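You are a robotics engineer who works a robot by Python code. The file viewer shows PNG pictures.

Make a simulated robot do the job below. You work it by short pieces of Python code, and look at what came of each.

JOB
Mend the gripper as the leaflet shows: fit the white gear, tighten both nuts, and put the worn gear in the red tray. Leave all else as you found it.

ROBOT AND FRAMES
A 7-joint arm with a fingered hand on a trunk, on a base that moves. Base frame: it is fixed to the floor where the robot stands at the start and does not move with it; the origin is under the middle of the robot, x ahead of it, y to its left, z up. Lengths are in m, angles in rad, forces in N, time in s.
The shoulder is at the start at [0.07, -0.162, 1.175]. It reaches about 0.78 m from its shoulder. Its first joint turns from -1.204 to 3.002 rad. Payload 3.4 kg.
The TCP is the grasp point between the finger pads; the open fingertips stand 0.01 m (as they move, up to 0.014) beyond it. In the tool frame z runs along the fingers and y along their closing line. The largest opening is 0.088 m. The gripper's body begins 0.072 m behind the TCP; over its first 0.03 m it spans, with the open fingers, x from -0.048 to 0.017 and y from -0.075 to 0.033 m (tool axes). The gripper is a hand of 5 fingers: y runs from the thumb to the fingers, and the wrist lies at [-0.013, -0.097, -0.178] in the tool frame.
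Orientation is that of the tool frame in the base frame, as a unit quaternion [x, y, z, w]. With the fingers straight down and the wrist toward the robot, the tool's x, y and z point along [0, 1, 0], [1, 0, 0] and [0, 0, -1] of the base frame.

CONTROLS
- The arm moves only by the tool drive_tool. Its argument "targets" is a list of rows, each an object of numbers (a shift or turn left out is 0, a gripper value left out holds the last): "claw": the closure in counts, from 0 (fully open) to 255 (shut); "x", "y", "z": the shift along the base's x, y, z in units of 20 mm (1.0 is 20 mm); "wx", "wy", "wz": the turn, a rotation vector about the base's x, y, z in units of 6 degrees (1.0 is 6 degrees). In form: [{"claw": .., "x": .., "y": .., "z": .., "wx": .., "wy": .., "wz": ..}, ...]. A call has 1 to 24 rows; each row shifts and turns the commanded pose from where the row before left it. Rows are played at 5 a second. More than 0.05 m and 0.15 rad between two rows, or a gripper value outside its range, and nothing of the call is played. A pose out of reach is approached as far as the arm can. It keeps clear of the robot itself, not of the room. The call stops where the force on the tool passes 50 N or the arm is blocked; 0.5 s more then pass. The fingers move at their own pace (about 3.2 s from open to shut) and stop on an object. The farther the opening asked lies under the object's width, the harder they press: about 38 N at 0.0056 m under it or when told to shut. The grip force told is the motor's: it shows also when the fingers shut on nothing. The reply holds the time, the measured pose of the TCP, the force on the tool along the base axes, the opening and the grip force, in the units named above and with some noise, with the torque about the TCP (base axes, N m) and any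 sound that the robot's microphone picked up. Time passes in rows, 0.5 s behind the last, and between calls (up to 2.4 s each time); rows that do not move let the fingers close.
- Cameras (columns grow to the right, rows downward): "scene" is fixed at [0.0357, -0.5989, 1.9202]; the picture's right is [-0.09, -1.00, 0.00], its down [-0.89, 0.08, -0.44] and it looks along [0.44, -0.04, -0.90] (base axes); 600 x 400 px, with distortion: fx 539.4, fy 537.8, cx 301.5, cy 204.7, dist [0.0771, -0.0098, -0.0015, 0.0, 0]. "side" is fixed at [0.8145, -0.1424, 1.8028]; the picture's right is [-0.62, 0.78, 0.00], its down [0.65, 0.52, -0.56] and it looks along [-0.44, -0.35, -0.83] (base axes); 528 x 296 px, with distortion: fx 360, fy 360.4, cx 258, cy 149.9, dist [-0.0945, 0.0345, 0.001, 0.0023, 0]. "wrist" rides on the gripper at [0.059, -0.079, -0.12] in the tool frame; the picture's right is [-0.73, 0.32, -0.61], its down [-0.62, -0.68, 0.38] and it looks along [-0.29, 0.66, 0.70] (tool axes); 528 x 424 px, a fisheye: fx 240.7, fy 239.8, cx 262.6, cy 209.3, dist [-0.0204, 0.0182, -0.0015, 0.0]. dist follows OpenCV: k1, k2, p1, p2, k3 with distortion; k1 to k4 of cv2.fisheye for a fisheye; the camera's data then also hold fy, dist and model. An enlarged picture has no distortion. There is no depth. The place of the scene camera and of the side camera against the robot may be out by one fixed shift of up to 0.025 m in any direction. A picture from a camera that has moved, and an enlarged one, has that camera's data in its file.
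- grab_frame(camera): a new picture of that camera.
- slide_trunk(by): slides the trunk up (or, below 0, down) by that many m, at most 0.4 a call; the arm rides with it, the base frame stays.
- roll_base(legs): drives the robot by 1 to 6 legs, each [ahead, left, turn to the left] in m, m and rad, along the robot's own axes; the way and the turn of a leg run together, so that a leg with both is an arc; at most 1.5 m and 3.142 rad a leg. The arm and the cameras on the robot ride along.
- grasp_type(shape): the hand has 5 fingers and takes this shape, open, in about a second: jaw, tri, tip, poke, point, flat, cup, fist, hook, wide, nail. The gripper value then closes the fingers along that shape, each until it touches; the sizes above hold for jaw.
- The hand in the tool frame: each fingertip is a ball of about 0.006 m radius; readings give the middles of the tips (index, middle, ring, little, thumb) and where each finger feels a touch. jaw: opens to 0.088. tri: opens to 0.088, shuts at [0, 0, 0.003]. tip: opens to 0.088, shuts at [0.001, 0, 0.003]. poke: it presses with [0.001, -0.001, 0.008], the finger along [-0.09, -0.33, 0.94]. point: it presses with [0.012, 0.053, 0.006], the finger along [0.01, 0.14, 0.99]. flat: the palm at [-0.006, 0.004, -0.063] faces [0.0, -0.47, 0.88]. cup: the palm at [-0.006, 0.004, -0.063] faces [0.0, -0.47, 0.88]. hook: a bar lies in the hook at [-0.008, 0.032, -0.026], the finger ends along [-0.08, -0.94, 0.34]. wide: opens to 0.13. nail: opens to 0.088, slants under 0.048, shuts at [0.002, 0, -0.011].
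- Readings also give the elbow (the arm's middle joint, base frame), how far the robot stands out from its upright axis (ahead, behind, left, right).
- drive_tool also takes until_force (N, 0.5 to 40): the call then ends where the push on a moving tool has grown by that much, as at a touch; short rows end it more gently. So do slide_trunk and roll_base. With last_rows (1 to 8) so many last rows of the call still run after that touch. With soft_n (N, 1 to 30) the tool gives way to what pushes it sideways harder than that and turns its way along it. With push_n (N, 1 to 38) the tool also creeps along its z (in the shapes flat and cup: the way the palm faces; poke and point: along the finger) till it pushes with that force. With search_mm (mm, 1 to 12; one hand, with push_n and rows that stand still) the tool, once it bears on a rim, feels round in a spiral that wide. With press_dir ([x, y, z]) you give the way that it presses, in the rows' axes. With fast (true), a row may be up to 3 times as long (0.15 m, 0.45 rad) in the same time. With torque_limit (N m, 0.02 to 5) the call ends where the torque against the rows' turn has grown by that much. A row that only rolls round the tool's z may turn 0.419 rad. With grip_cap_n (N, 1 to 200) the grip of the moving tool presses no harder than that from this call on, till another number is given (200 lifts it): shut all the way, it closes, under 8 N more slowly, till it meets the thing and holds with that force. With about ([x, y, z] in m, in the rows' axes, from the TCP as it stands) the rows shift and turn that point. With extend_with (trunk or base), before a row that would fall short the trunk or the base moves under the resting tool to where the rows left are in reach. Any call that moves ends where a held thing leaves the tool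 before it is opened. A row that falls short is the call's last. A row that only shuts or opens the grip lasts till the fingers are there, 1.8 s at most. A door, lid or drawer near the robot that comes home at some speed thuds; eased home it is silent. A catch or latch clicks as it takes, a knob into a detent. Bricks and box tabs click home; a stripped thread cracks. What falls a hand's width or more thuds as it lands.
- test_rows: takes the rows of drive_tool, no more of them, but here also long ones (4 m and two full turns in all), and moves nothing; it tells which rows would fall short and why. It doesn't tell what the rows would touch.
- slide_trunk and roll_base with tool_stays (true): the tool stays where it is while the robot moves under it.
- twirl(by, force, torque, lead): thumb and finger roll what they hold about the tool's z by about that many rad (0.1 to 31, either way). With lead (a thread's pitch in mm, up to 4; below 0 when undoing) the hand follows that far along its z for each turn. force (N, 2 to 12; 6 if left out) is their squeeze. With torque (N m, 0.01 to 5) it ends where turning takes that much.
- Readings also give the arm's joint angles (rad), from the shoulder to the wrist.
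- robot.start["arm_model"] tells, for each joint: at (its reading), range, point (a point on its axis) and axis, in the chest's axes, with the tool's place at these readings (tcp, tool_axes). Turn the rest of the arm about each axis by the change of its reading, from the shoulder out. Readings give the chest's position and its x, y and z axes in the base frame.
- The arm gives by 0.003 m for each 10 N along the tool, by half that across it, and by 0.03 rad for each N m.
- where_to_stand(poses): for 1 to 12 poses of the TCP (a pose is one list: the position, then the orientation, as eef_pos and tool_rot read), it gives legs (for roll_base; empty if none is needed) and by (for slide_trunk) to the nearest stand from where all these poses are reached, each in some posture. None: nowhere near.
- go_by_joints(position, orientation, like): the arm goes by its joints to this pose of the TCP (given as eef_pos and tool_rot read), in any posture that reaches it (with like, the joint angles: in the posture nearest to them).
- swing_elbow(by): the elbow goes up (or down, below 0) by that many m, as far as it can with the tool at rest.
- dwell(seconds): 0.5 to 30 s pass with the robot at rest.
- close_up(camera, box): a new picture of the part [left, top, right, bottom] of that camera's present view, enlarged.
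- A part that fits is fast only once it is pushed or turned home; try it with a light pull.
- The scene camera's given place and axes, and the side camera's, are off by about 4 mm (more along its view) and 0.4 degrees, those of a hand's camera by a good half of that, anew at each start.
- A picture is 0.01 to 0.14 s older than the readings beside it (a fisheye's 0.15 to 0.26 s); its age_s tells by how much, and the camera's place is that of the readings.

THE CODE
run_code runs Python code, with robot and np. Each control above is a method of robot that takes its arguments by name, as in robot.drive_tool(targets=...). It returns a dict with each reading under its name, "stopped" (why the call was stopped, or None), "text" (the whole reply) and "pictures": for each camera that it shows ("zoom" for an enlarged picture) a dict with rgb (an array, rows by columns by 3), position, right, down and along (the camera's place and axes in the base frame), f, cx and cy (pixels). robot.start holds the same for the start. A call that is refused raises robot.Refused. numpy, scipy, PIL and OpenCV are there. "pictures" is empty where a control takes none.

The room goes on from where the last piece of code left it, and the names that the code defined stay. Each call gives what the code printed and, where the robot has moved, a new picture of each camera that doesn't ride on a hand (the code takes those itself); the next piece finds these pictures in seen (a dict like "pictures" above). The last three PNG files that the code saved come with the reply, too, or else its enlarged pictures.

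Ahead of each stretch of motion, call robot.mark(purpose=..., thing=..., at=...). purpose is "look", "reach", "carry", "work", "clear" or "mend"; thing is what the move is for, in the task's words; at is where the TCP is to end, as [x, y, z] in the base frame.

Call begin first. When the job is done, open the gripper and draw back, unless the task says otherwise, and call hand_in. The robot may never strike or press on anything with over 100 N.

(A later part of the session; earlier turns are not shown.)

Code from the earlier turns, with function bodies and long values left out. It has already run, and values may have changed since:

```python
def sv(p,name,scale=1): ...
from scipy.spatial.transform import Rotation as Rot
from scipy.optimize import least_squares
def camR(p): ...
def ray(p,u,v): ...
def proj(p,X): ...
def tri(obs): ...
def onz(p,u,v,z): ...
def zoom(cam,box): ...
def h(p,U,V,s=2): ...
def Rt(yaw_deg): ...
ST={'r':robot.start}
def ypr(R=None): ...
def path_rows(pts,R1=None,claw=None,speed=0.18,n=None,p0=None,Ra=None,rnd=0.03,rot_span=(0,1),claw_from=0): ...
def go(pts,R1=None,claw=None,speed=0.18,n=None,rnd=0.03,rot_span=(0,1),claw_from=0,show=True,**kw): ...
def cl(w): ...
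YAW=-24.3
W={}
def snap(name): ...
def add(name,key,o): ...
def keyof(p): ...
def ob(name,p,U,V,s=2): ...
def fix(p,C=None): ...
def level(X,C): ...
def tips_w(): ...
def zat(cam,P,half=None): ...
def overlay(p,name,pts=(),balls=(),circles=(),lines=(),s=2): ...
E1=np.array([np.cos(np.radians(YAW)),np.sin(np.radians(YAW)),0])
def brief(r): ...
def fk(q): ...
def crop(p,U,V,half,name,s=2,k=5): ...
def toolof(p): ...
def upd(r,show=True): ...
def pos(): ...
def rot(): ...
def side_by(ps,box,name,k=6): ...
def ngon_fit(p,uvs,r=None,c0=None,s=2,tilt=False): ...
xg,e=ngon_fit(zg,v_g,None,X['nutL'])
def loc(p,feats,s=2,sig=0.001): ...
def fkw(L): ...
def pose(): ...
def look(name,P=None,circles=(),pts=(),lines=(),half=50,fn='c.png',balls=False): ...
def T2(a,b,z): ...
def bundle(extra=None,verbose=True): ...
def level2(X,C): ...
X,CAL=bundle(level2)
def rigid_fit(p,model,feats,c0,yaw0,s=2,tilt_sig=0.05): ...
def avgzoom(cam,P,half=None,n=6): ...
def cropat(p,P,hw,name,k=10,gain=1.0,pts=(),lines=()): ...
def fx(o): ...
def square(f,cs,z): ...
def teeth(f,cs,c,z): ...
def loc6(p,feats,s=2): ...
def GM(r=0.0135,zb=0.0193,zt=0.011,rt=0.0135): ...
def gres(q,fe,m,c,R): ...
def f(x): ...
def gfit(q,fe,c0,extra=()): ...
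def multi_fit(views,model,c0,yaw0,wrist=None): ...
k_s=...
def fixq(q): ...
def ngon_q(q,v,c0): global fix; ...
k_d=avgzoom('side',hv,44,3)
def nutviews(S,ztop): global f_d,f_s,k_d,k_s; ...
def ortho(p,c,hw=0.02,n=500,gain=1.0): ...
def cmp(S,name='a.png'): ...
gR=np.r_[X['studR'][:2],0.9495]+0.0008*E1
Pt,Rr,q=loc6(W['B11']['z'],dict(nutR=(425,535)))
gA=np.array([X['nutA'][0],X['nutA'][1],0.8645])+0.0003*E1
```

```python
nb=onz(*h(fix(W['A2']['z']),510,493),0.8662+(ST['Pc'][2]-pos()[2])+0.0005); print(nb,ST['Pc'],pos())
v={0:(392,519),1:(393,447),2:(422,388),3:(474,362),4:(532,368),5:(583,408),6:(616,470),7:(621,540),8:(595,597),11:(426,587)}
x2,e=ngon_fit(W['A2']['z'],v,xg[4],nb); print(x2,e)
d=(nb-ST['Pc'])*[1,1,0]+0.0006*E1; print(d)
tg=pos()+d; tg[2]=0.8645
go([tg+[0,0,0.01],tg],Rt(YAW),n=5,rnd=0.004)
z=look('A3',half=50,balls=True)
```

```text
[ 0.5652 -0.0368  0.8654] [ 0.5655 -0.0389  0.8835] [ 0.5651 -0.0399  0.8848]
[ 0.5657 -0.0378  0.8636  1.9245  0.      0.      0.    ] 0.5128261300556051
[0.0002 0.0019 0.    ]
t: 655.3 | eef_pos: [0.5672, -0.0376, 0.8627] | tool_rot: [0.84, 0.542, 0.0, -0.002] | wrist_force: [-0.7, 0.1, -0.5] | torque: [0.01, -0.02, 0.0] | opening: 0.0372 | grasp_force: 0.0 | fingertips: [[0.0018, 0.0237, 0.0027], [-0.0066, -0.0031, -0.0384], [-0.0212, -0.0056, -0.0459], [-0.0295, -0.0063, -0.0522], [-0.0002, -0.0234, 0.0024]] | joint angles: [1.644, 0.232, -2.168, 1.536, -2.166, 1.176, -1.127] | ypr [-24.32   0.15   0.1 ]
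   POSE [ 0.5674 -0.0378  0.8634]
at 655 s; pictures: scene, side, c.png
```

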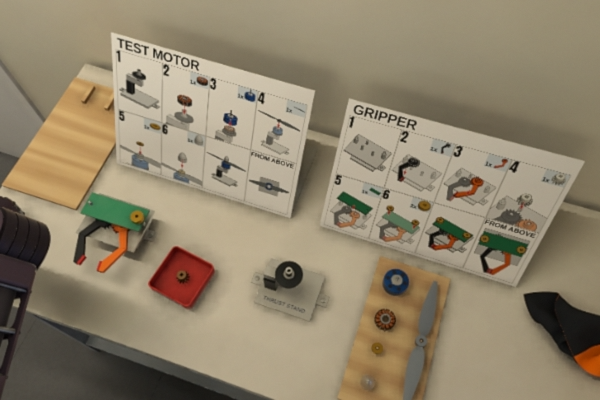

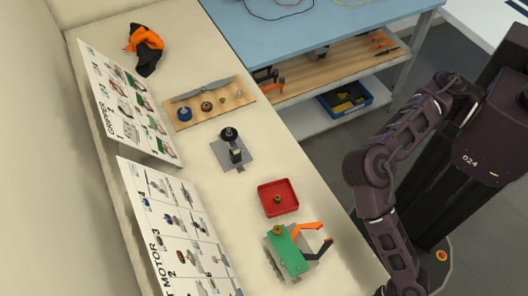

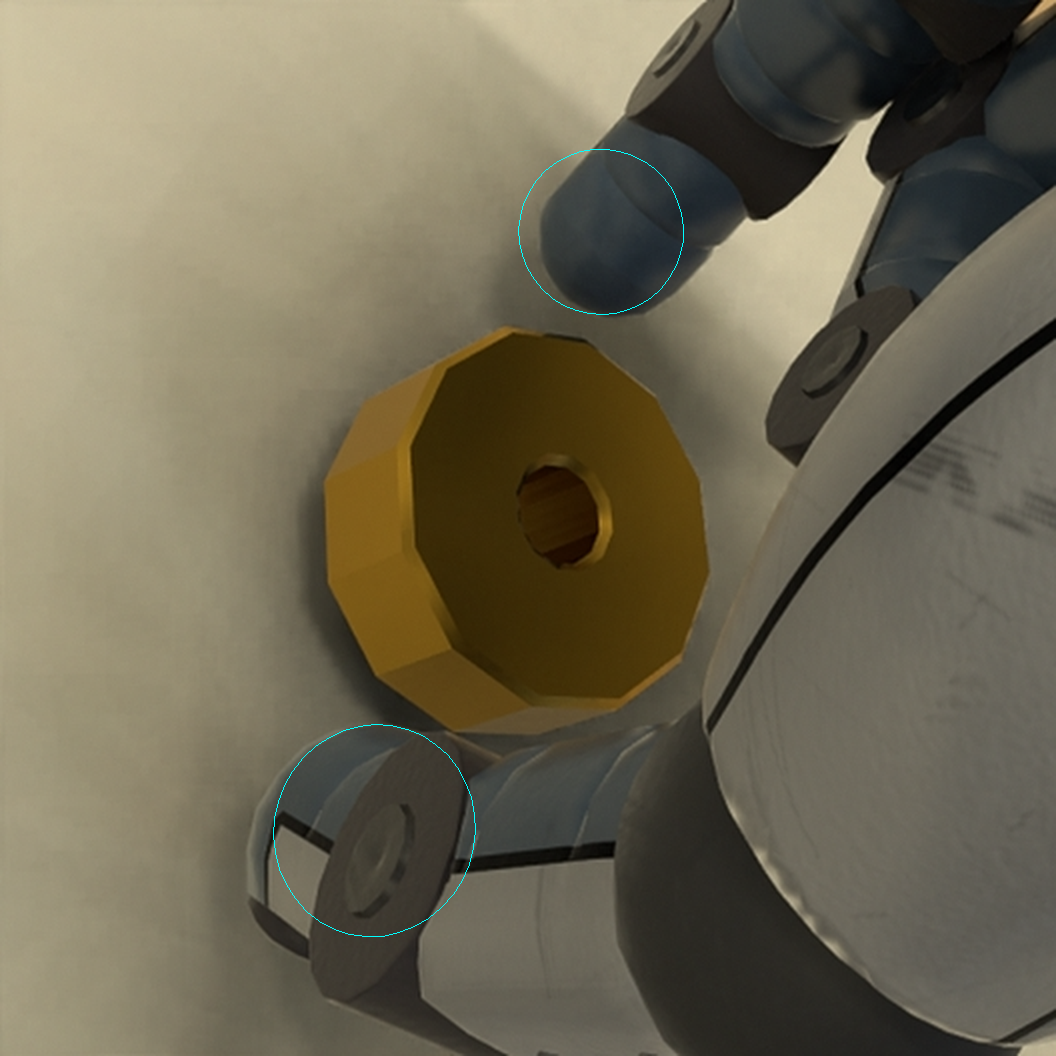

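```python
nb=onz(*h(fix(W['A3']['z']),564,512),ST['Pc'][2]+0.003); t_=ST['Rc'].inv().apply(nb-ST['Pc']); print(t_)
d=0.5*rot().apply([t_[0]-0.0003,t_[1]+0.0008,0])
upd(robot.drive_tool(targets=[{'x':d[0]/0.02,'y':d[1]/0.02},{'claw':255},{},{}],grip_cap_n=10))
if ST['r']['opening']>0.014:
    hv=np.r_[X['studL'][:2],0.965]+0.001*E1
    robot.mark(purpose='carry',thing='left nut',at=[hv[0],hv[1],0.953])
    go([pos()+[0,0,0.10],T2(0.58,0.09,0.99),hv+[0,0,0.026],hv],Rt(YAW),speed=0.16,rnd=0.035,grip_cap_n=10)
    z=look('A5',half=70)
    k_s=avgzoom('scene',hv,50,4); k_d=avgzoom('side',hv,44,4); c=np.r_[X['studL'][:2],pos()[2]+0.002]; L=[[c+0.0122*np.array([np.cos(t),np.sin(t),0]) for t in np.linspace(0,6.3,50)]]
    f_s=cropat(k_s,c-[0,0,0.006],50,'a.png',pts=[c],lines=L); f_d=cropat(k_d,c-[0,0,0.006],50,'b.png',pts=[c],lines=L); print(c)
```

```text
[-0.0011 -0.0011 -0.003 ]
t: 657.4 | eef_pos: [0.5657, -0.0387, 0.8614] | tool_rot: [0.84, 0.542, 0.0, -0.002] | wrist_force: [-0.3, 0.2, -0.2] | mean force: [-0.01, 0.31, 0.0] | torque: [0.0, -0.04, 0.0] | opening: 0.0244 | grasp_force: 10.1 | fingertips: [[0.0015, 0.0163, 0.0024], [-0.0069, -0.0034, -0.0465], [-0.0212, -0.0054, -0.0526], [-0.0296, -0.0073, -0.0584], [0.0001, -0.0153, 0.0027]] | touch: [[0.0008, 0.0131, 0.0028], -, -, -, [-0.001, -0.0104, 0.0019]] | joint angles: [1.644, 0.236, -2.169, 1.541, -2.169, 1.178, -1.122] | ypr [-24.43   0.08   0.09]
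   POSE [ 0.5664 -0.0393  0.8624]
t: 660.9 | eef_pos: [0.5659, -0.2284, 0.9669] | tool_rot: [0.84, 0.543, -0.001, 0.0] | wrist_force: [-0.6, 0.4, -0.5] | torque: [0.02, 0.01, -0.01] | opening: 0.0244 | grasp_force: 9.8 | fingertips: [[0.0015, 0.0163, 0.0024], [-0.0069, -0.002, -0.0501], [-0.0212, -0.0028, -0.055], [-0.0307, -0.0036, -0.0579], [0.0007, -0.0146, 0.0027]] | touch: [[0.0005, 0.014, 0.0027], -, -, -, [0.001, -0.011, 0.0027]] | joint angles: [1.906, 0.805, -2.154, 1.785, -2.108, 1.124, -1.546] | ypr [-24.37   0.01  -0.31]
   POSE [ 0.5654 -0.2273  0.9669]
[ 0.5624 -0.2268  0.9689]
at 661 s; pictures: scene, side, c.png, a.png, b.png
```

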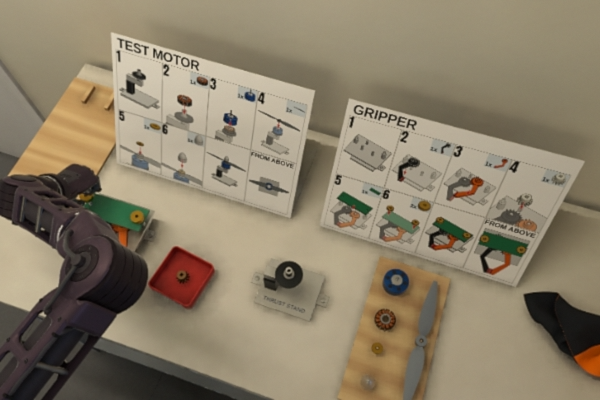

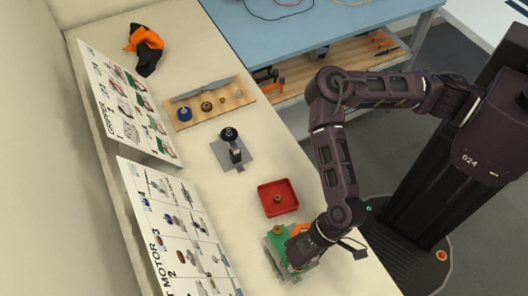

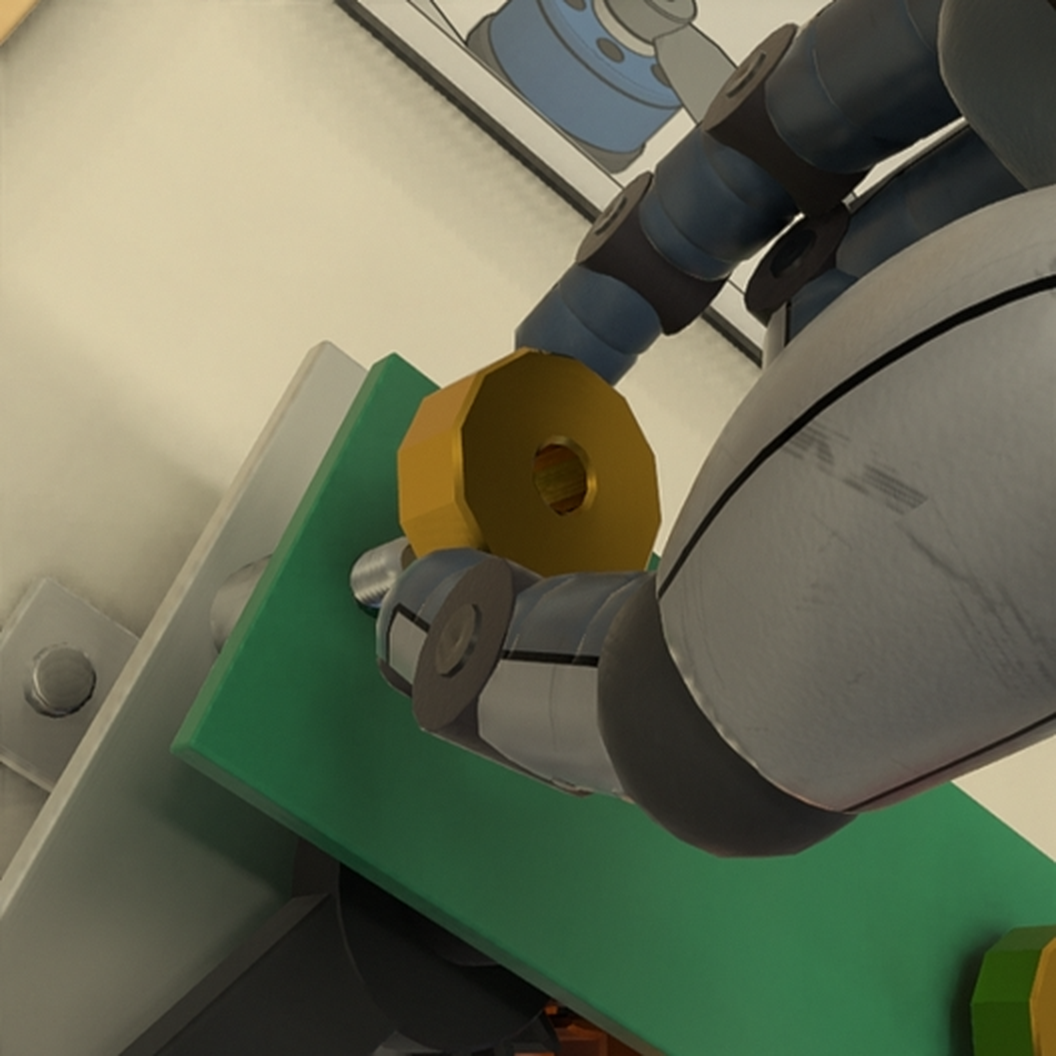

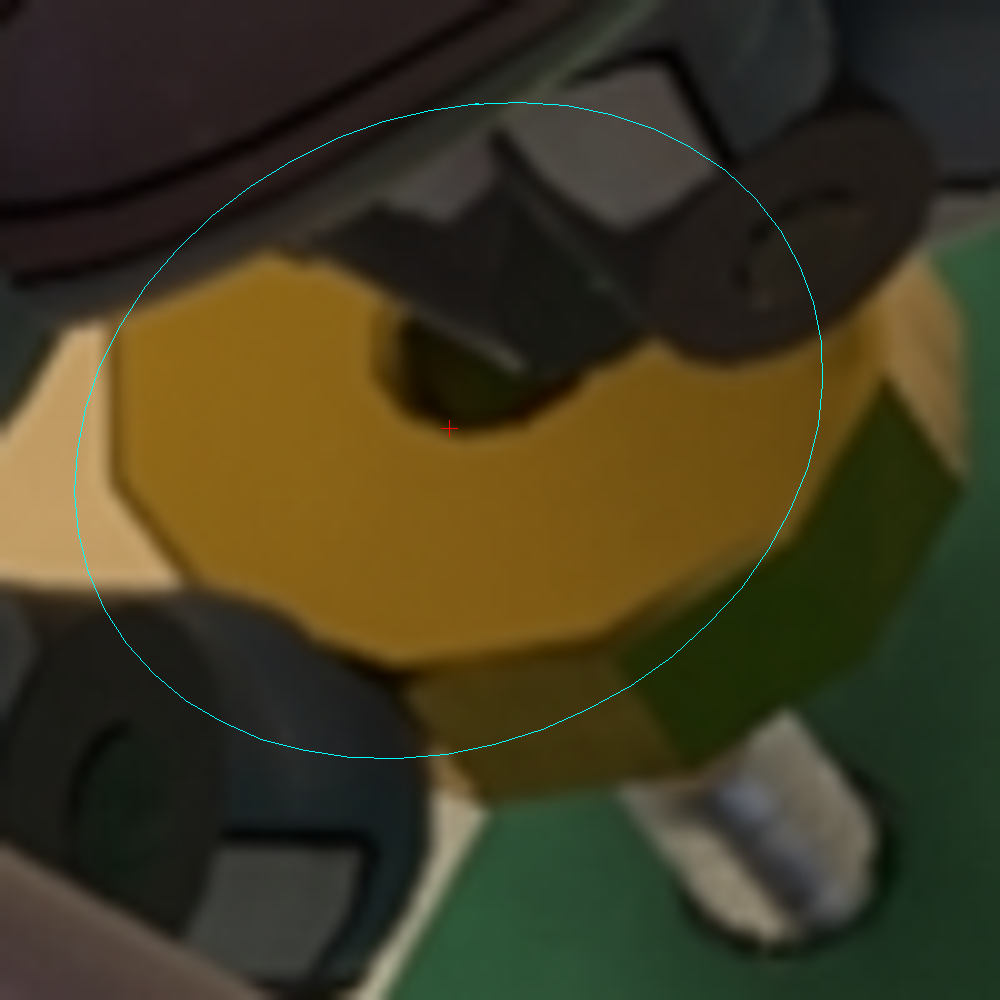

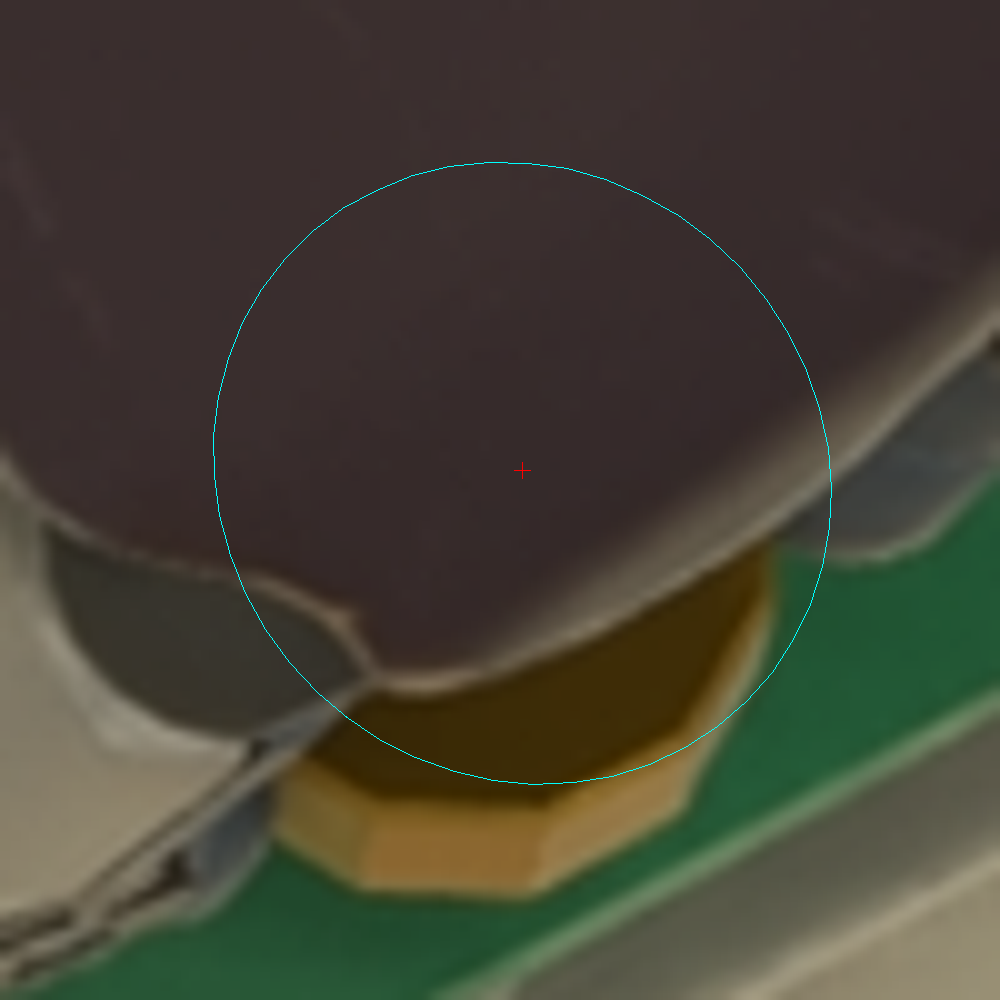

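```python
Pt,Rr,q=loc6(W['A5']['z'],dict(cBL=(395,352),cFL=(190,746),pBL=(328,340)))
def nutfit(obs,c0):
    # obs: (q,u,v,sigma) top-face vertices, index chosen as the nearest
    best=None
    for a0 in np.radians([0,8,16,24]):
        def f(x):
            a=x[3]+np.arange(12)*np.pi/6; V=x[:3]+Rot.from_rotvec([x[4],x[5],0]).apply(x[6]*np.stack([np.cos(a),np.sin(a),0*a],1)); r=[]
            for q_,u,v,s in obs:
                d=proj(q_,V)-[u,v]; r+=list(d[np.argmin((d**2).sum(1))]/s)
            return np.r_[r,(x[6]-0.0123)/0.0002]
        s=least_squares(f,np.r_[c0,a0,0,0,0.0123],x_scale=[1e-3]*3+[.05]*3+[1e-3])
        if best is None or s.cost<best.cost: best=s
    x=best.x; print(x[:3],np.degrees(x[3:6]).round(1),x[6],np.abs(best.fun).max().round(1)); return x
nt,e=tri([fx(f_s(492,333)),h(q,566,476)]); print(nt,e)
obs=[h(q,*v)+(0.7,) for v in[(465,503),(462,433),(487,379),(528,353),(579,361),(625,397),(655,456),(662,521)]]+[fx(f_s(*v))+(0.5,) for v in[(125,475),(393,664),(596,630)]]+[fx(f_d(*v))+(0.5,) for v in[(378,793),(541,800),(680,724)]]
xn=nutfit(obs,nt); Rn=Rot.from_rotvec([xn[4],xn[5],0]); nbot=xn[:3]+Rn.apply([0,0,-0.014]); print((nbot-X['studL'])*1000,Rr.inv().apply(xn[:3]-Pt))
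```

```text
true tool [ 0.5648 -0.2261  0.9668] [-24.26   0.05  -0.36] res 0.84 true-fused [-0.6  1.1 -0. ]
[ 0.5655 -0.2281  0.9694] [0.0, 0.0]
[ 0.5653 -0.228   0.9696] [21.5  1.3  0.2] 0.01222703731281655 2.5
[ 2.8484 -0.9012  9.9337] [-0.0015  0.0012 -0.0027]
at 661 s; pictures: none, as the robot has not moved
```

```python
err=nbot-X['studL']
go([pos()+[-0.8*err[0],-0.8*err[1],-0.0085]],Rt(YAW),n=3)
def nutviews2(S,ztop):
    global k_s,k_d,f_s,f_d
    c=np.r_[X[S][:2],ztop]; L=[[c+0.0122*np.array([np.cos(t),np.sin(t),0]) for t in np.linspace(0,6.3,50)]]
    k_s=avgzoom('scene',c,50,4); k_d=avgzoom('side',c,44,4)
    f_s=cropat(k_s,c-[0,0,0.005],50,'a.png',pts=[c],lines=L); f_d=cropat(k_d,c-[0,0,0.005],50,'b.png',pts=[c],lines=L)
nutviews2('studL',0.9611)
```

```text
t: 661.8 | eef_pos: [0.5609, -0.2253, 0.9567] | tool_rot: [0.84, 0.542, 0.001, -0.002] | wrist_force: [1.1, 0.0, 0.4] | torque: [0.03, -0.01, 0.02] | opening: 0.0244 | grasp_force: 9.8 | fingertips: [[0.0015, 0.0163, 0.0024], [-0.0069, -0.002, -0.0501], [-0.0212, -0.0028, -0.055], [-0.0307, -0.0036, -0.0579], [0.0007, -0.0146, 0.0027]] | touch: [[0.0004, 0.0136, 0.0032], -, -, -, [0.0019, -0.0115, 0.0015]] | joint angles: [1.887, 0.81, -2.155, 1.805, -2.133, 1.117, -1.515] | ypr [-24.34   0.18   0.19]
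   POSE [ 0.5609 -0.2243  0.9575]
at 662 s; pictures: scene, side, a.png, b.png
```

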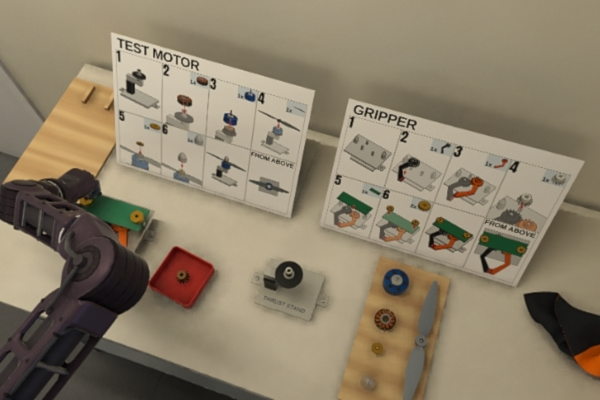

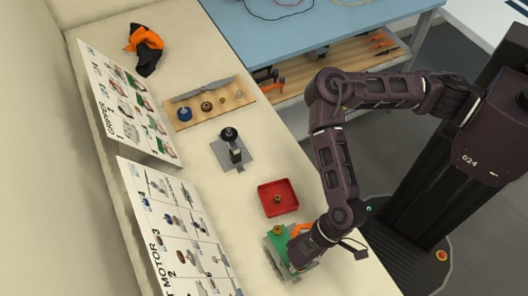

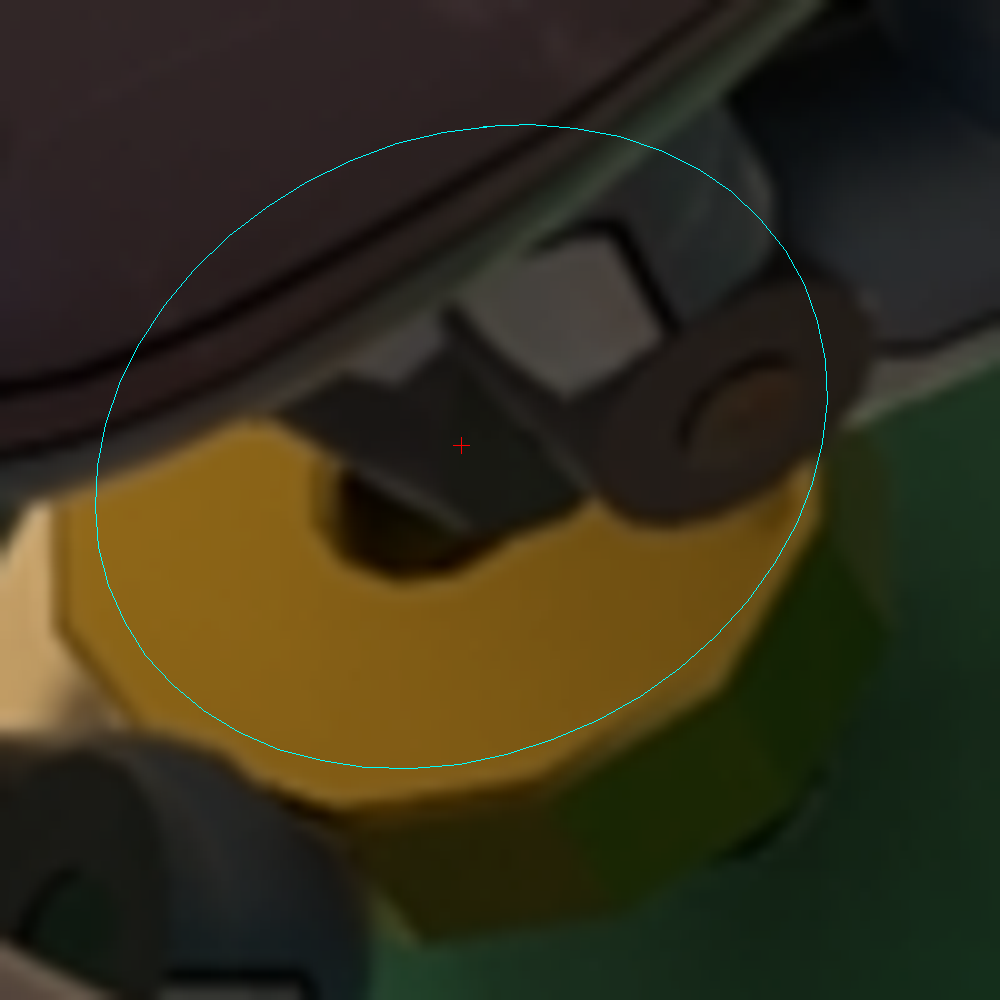

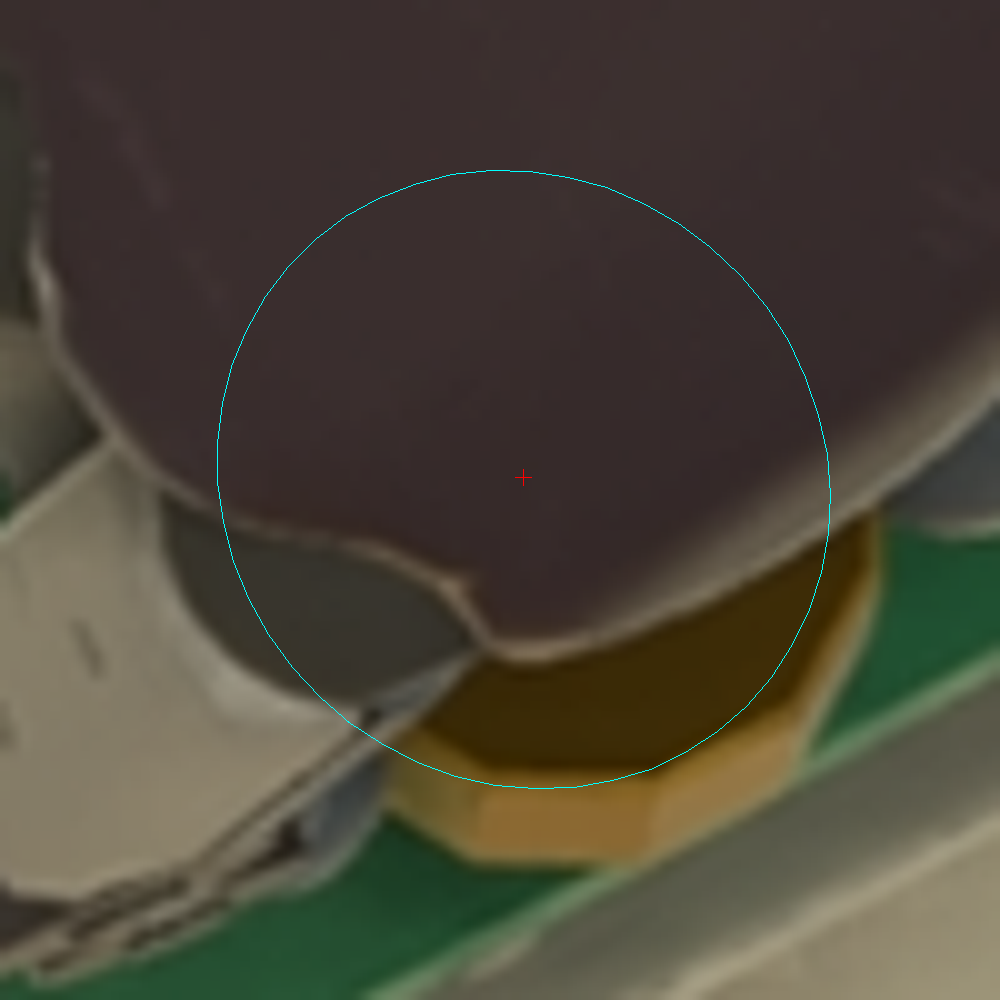

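```python
obs=[fx(f_s(*v))+(0.5,) for v in[(67,620),(332,806),(534,775)]]+[fx(f_d(*v))+(0.5,) for v in[(488,763),(650,769),(790,695)]]
def nutfit2(obs,x0):
    def f(x):
        a=x[3]+np.arange(12)*np.pi/6; V=x[:3]+Rot.from_rotvec([x0[4],x0[5],0]).apply(x0[6]*np.stack([np.cos(a),np.sin(a),0*a],1)); r=[]
        for q_,u,v,s in obs:
            d=proj(q_,V)-[u,v]; r+=list(d[np.argmin((d**2).sum(1))]/s)
        return r
    s=least_squares(f,x0[:4],x_scale=[1e-3]*3+[.05]); print(s.x,np.abs(s.fun).max()); return s.x
x=nutfit2(obs,np.r_[0.561,-0.2258,0.9605,xn[3:]]); err=x[:3]+Rn.apply([0,0,-0.014])-X['studL']; print(err*1000)
P4=pos()
rows=[{'x':-0.35*err[0]/0.02,'y':-0.35*err[1]/0.02}]*2+[{'z':-0.06}]*7
upd(robot.drive_tool(targets=rows,until_force=2.5)); print(pos()-P4)
nutviews2('studL',0.9555); z=look('A6',half=60)
```

```text
[ 0.561  -0.2257  0.9612  0.3597] 1.1373261883335317
[-1.4394  1.3732  1.5493]
t: 664.3 | eef_pos: [0.5621, -0.2273, 0.9513] | tool_rot: [0.84, 0.543, 0.001, -0.003] | wrist_force: [0.1, 0.8, 0.9] | torque: [0.0, -0.02, -0.01] | opening: 0.0245 | grasp_force: 9.8 | fingertips: [[0.0015, 0.0163, 0.0024], [-0.0069, -0.002, -0.0501], [-0.0212, -0.0028, -0.055], [-0.0307, -0.0036, -0.0579], [0.0007, -0.0146, 0.0027]] | touch: [[0.0003, 0.0142, 0.0026], -, -, -, [0.0007, -0.0112, 0.0014]] | joint angles: [1.873, 0.812, -2.157, 1.794, -2.145, 1.105, -1.515] | stopped in row 9: the force on the tool changed by as much as was asked; the commanded pose now lies on the row's line, as far along as the tool got | ypr [-24.35   0.13   0.25]
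   POSE [ 0.5624 -0.2272  0.9525]
[ 0.0015 -0.0029 -0.0049]
at 664 s; pictures: scene, side, a.png, b.png, c.png
```

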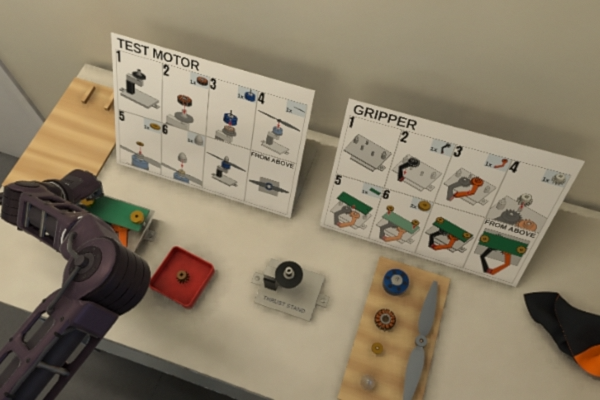

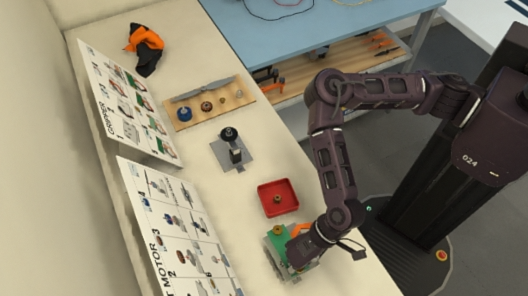

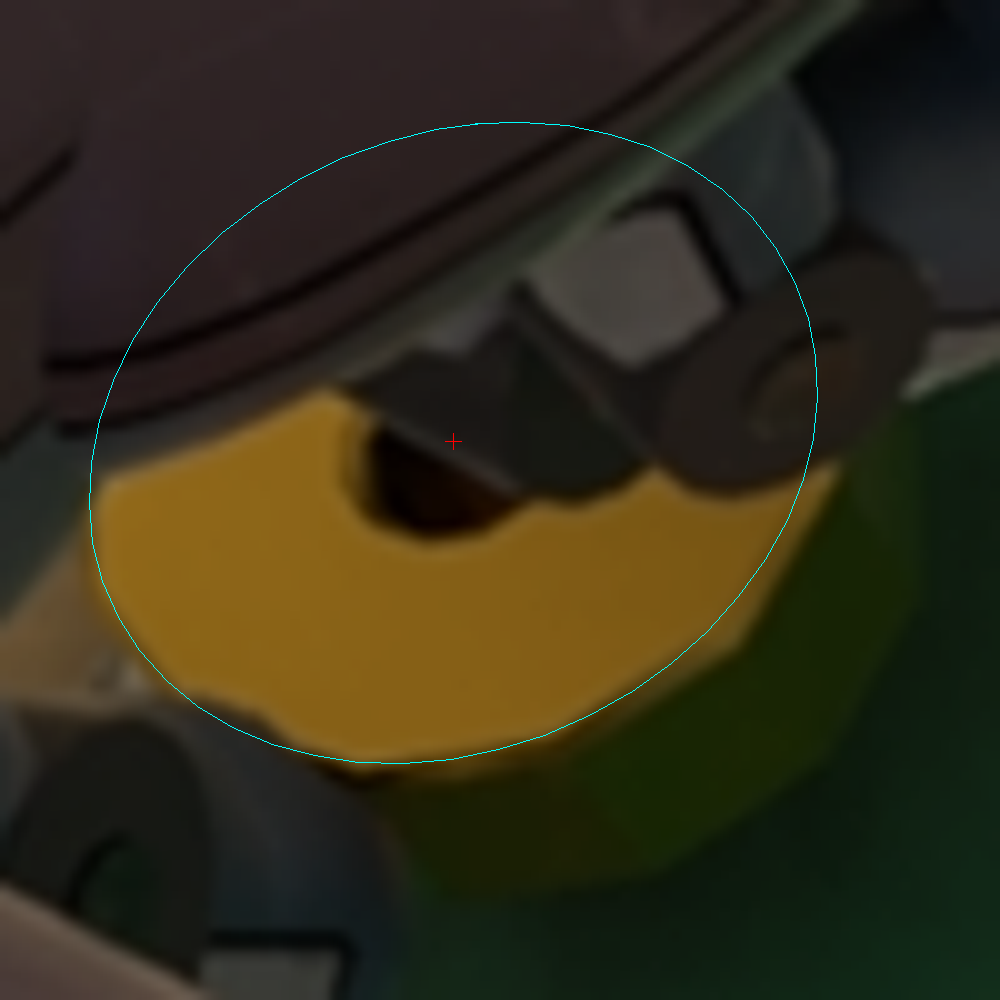

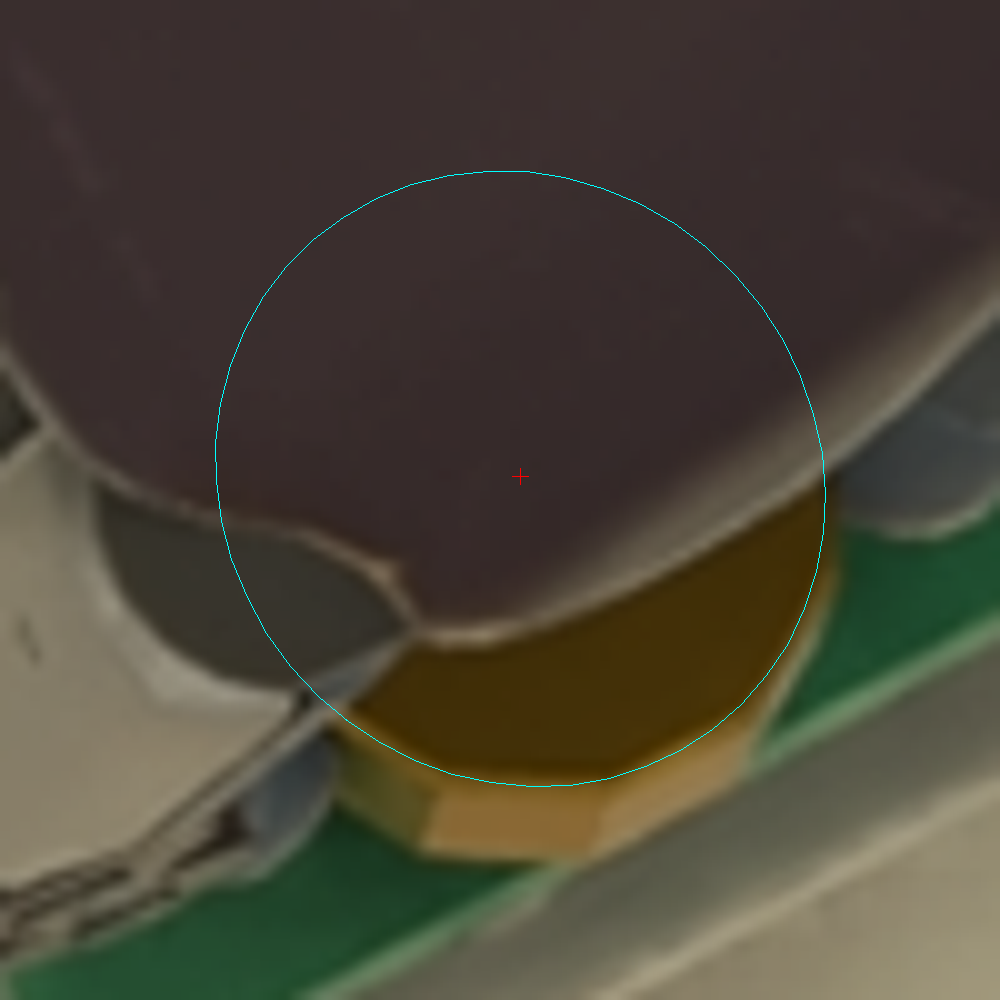

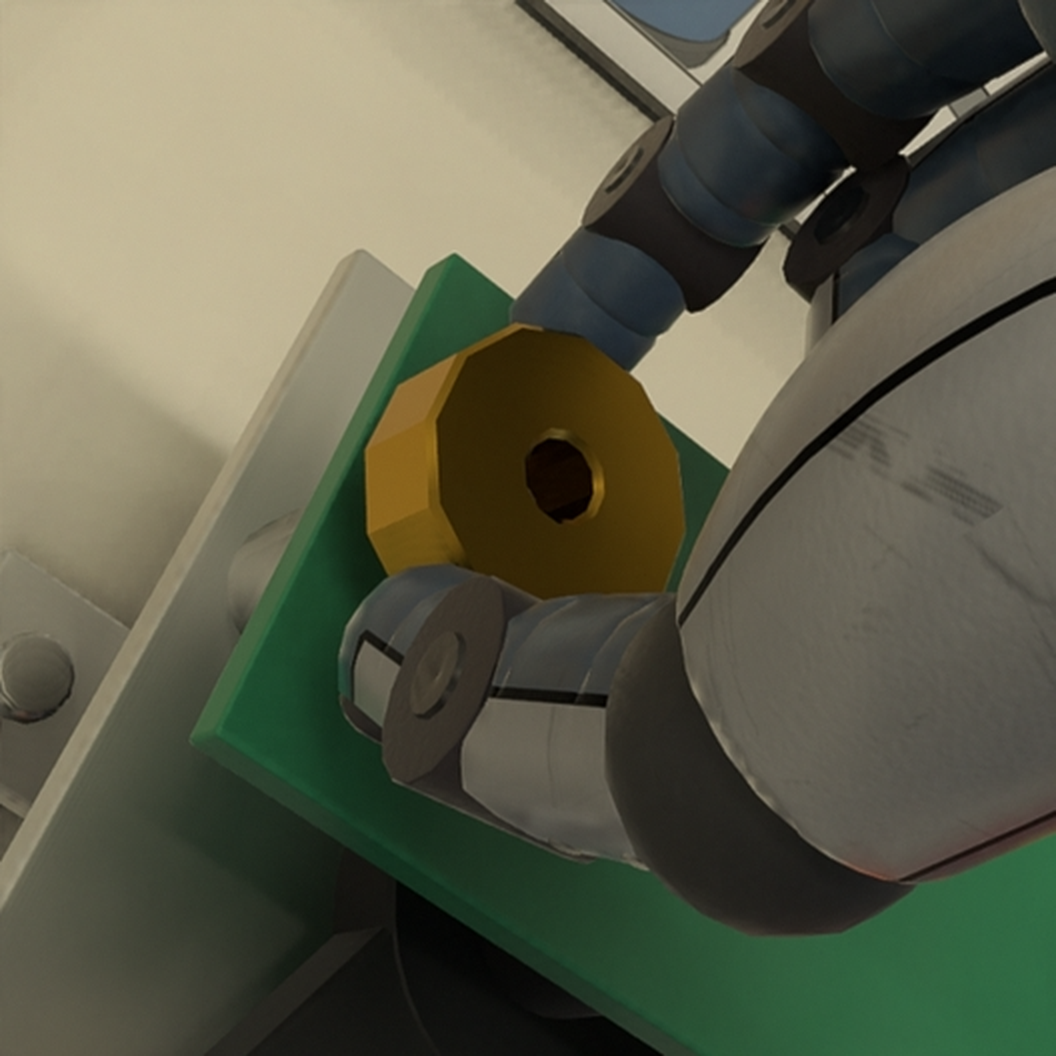

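```python
robot.mark(purpose='work',thing='left nut',at=[X['studL'][0],X['studL'][1],0.9492])
r=upd(robot.twirl(by=28,lead=0.9,force=10,torque=0.12))
ks0,kd0=k_s,k_d; nutviews('studL',0.9512); cmp('studL'); z=look('A7',half=60,fn='b.png')
```

```text
t: 719.7 | eef_pos: [0.5626, -0.2281, 0.9477] | tool_rot: [0.84, 0.542, 0.001, -0.003] | wrist_force: [-0.2, -0.9, 0.2] | torque: [-0.01, 0.01, 0.01] | opening: 0.033 | grasp_force: 0.0 | fingertips: [[-0.0001, 0.021, 0.0027], [-0.0069, -0.002, -0.0422], [-0.0207, -0.0052, -0.0489], [-0.031, -0.0063, -0.0539], [0.0035, -0.0202, 0.0021]] | joint angles: [1.864, 0.81, -2.159, 1.792, -2.152, 1.101, -1.51] | fingers rolled: 21.625 | strokes: 28 | stopped: the twist at the wrist rose to the torque asked for | ypr [-24.29   0.21   0.2 ]
   POSE [ 0.5621 -0.2272  0.9483]
at 720 s; pictures: scene, side, a.png, b.png
```

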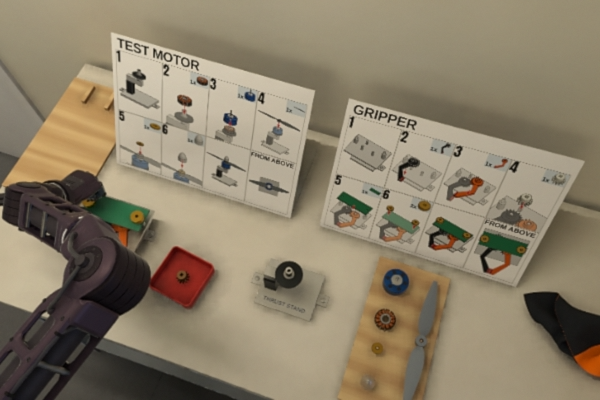

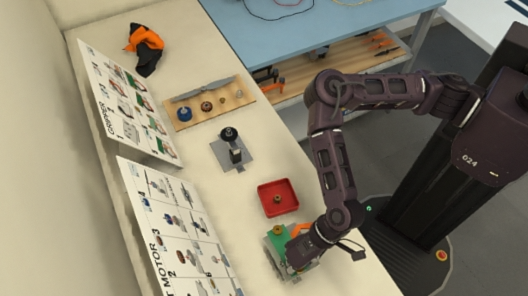

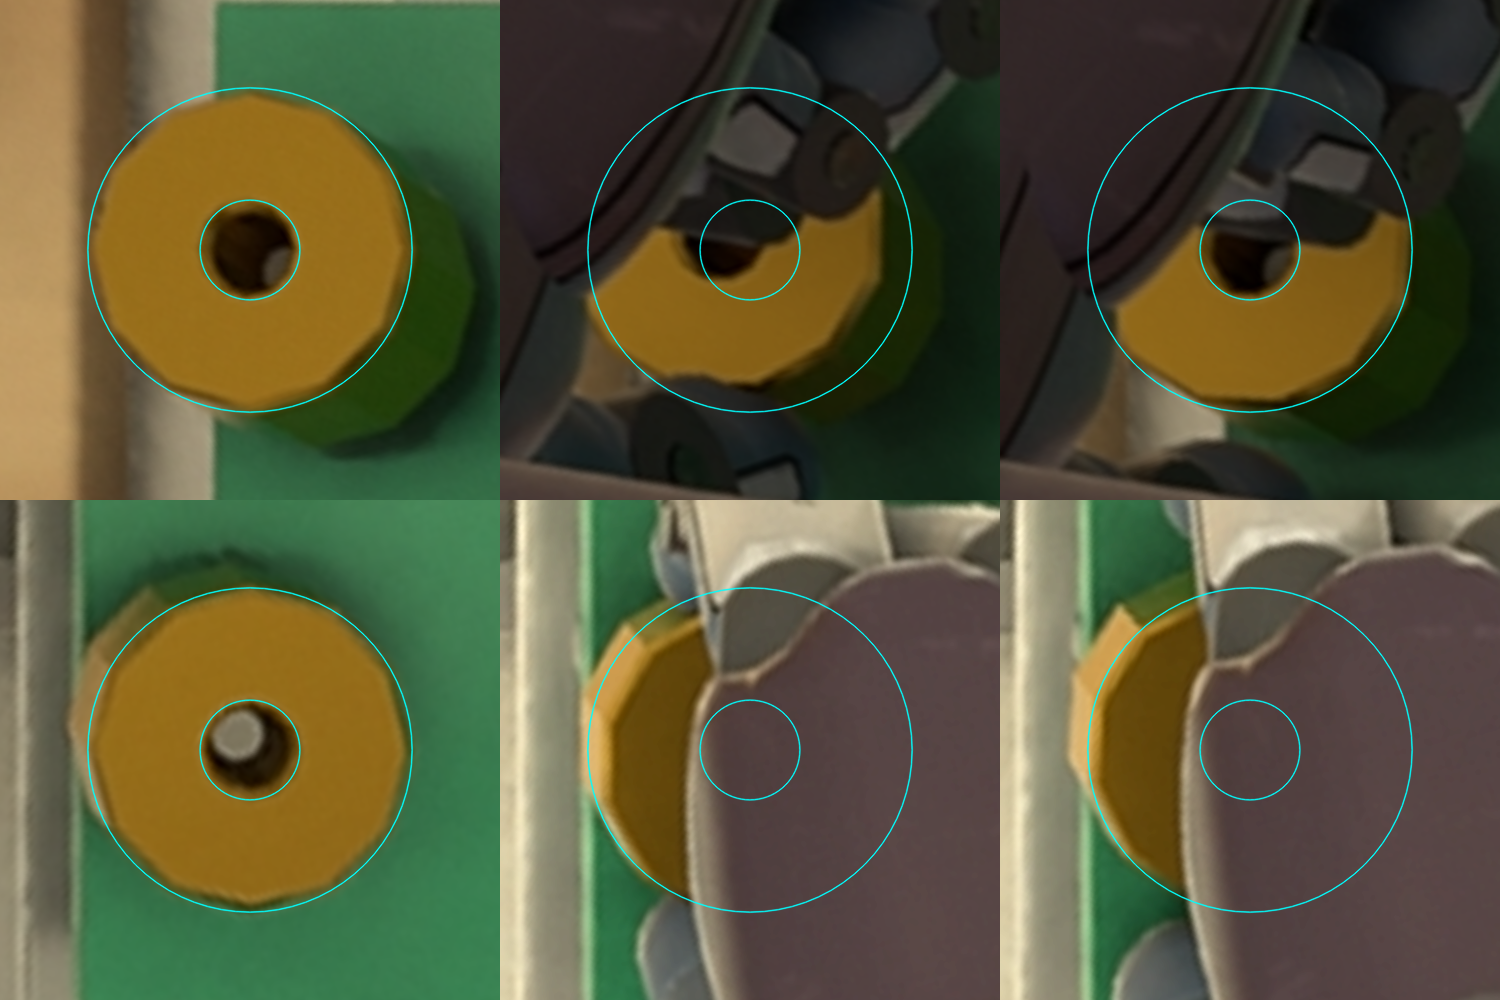

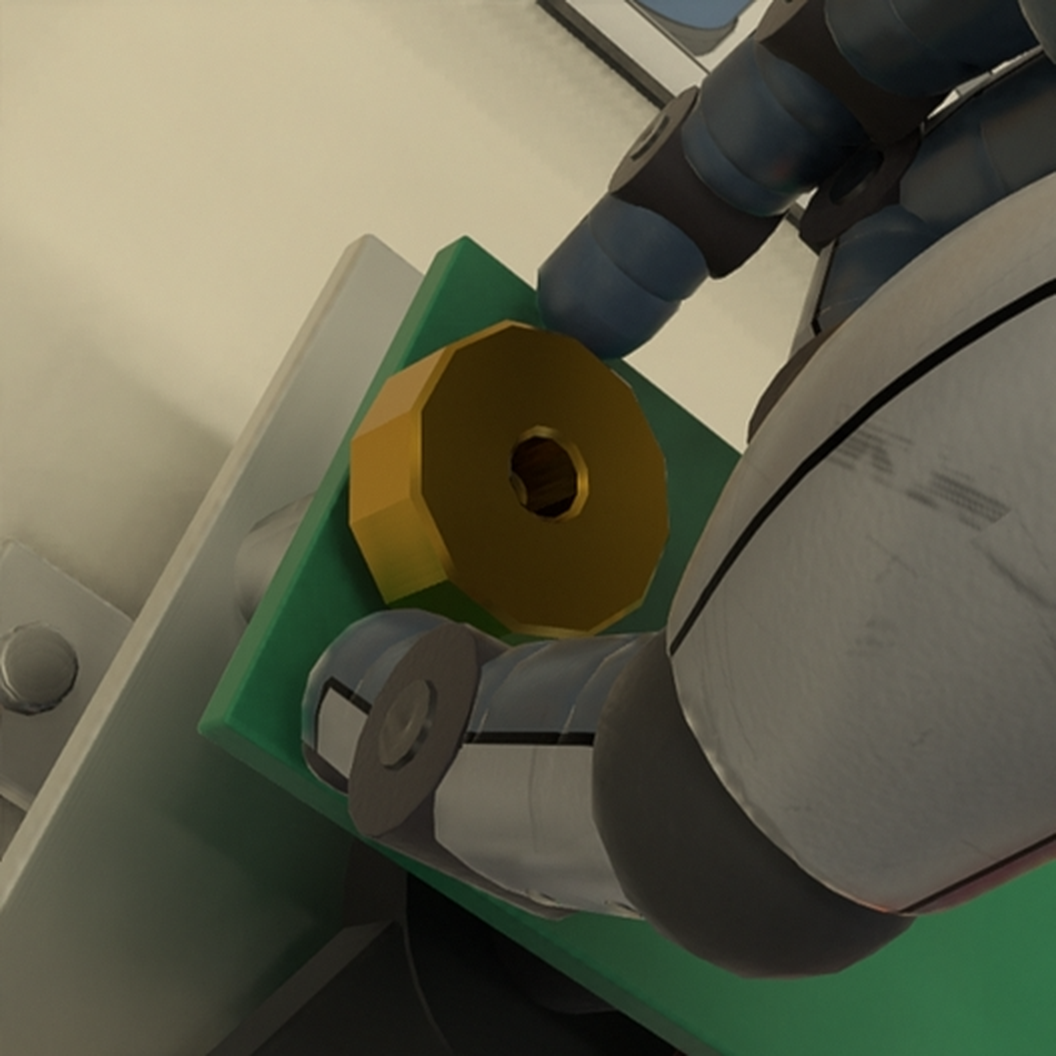

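```python
r=upd(robot.twirl(by=0.8,force=12))
ks0,kd0=k_s,k_d; nutviews('studL',0.9512); cmp('studL'); z=look('A8',half=60,fn='b.png')
```

```text
t: 727.0 | eef_pos: [0.5626, -0.2282, 0.9477] | tool_rot: [0.84, 0.542, 0.001, -0.003] | wrist_force: [0.0, -0.3, 0.6] | mean force: [0.01, 0.2, -0.16] | torque: [0.0, 0.01, 0.0] | opening: 0.0296 | grasp_force: 0.1 | fingertips: [[0.0049, 0.0216, 0.0032], [-0.0073, -0.002, -0.0425], [-0.0215, -0.0061, -0.0496], [-0.031, -0.0063, -0.0539], [-0.0045, -0.019, 0.002]] | joint angles: [1.864, 0.81, -2.159, 1.792, -2.152, 1.103, -1.51] | fingers rolled: 0.768 | strokes: 2 | ypr [-24.33   0.2    0.17]
   POSE [ 0.562  -0.2274  0.9483]
at 727 s; pictures: scene, side, a.png, b.png
```

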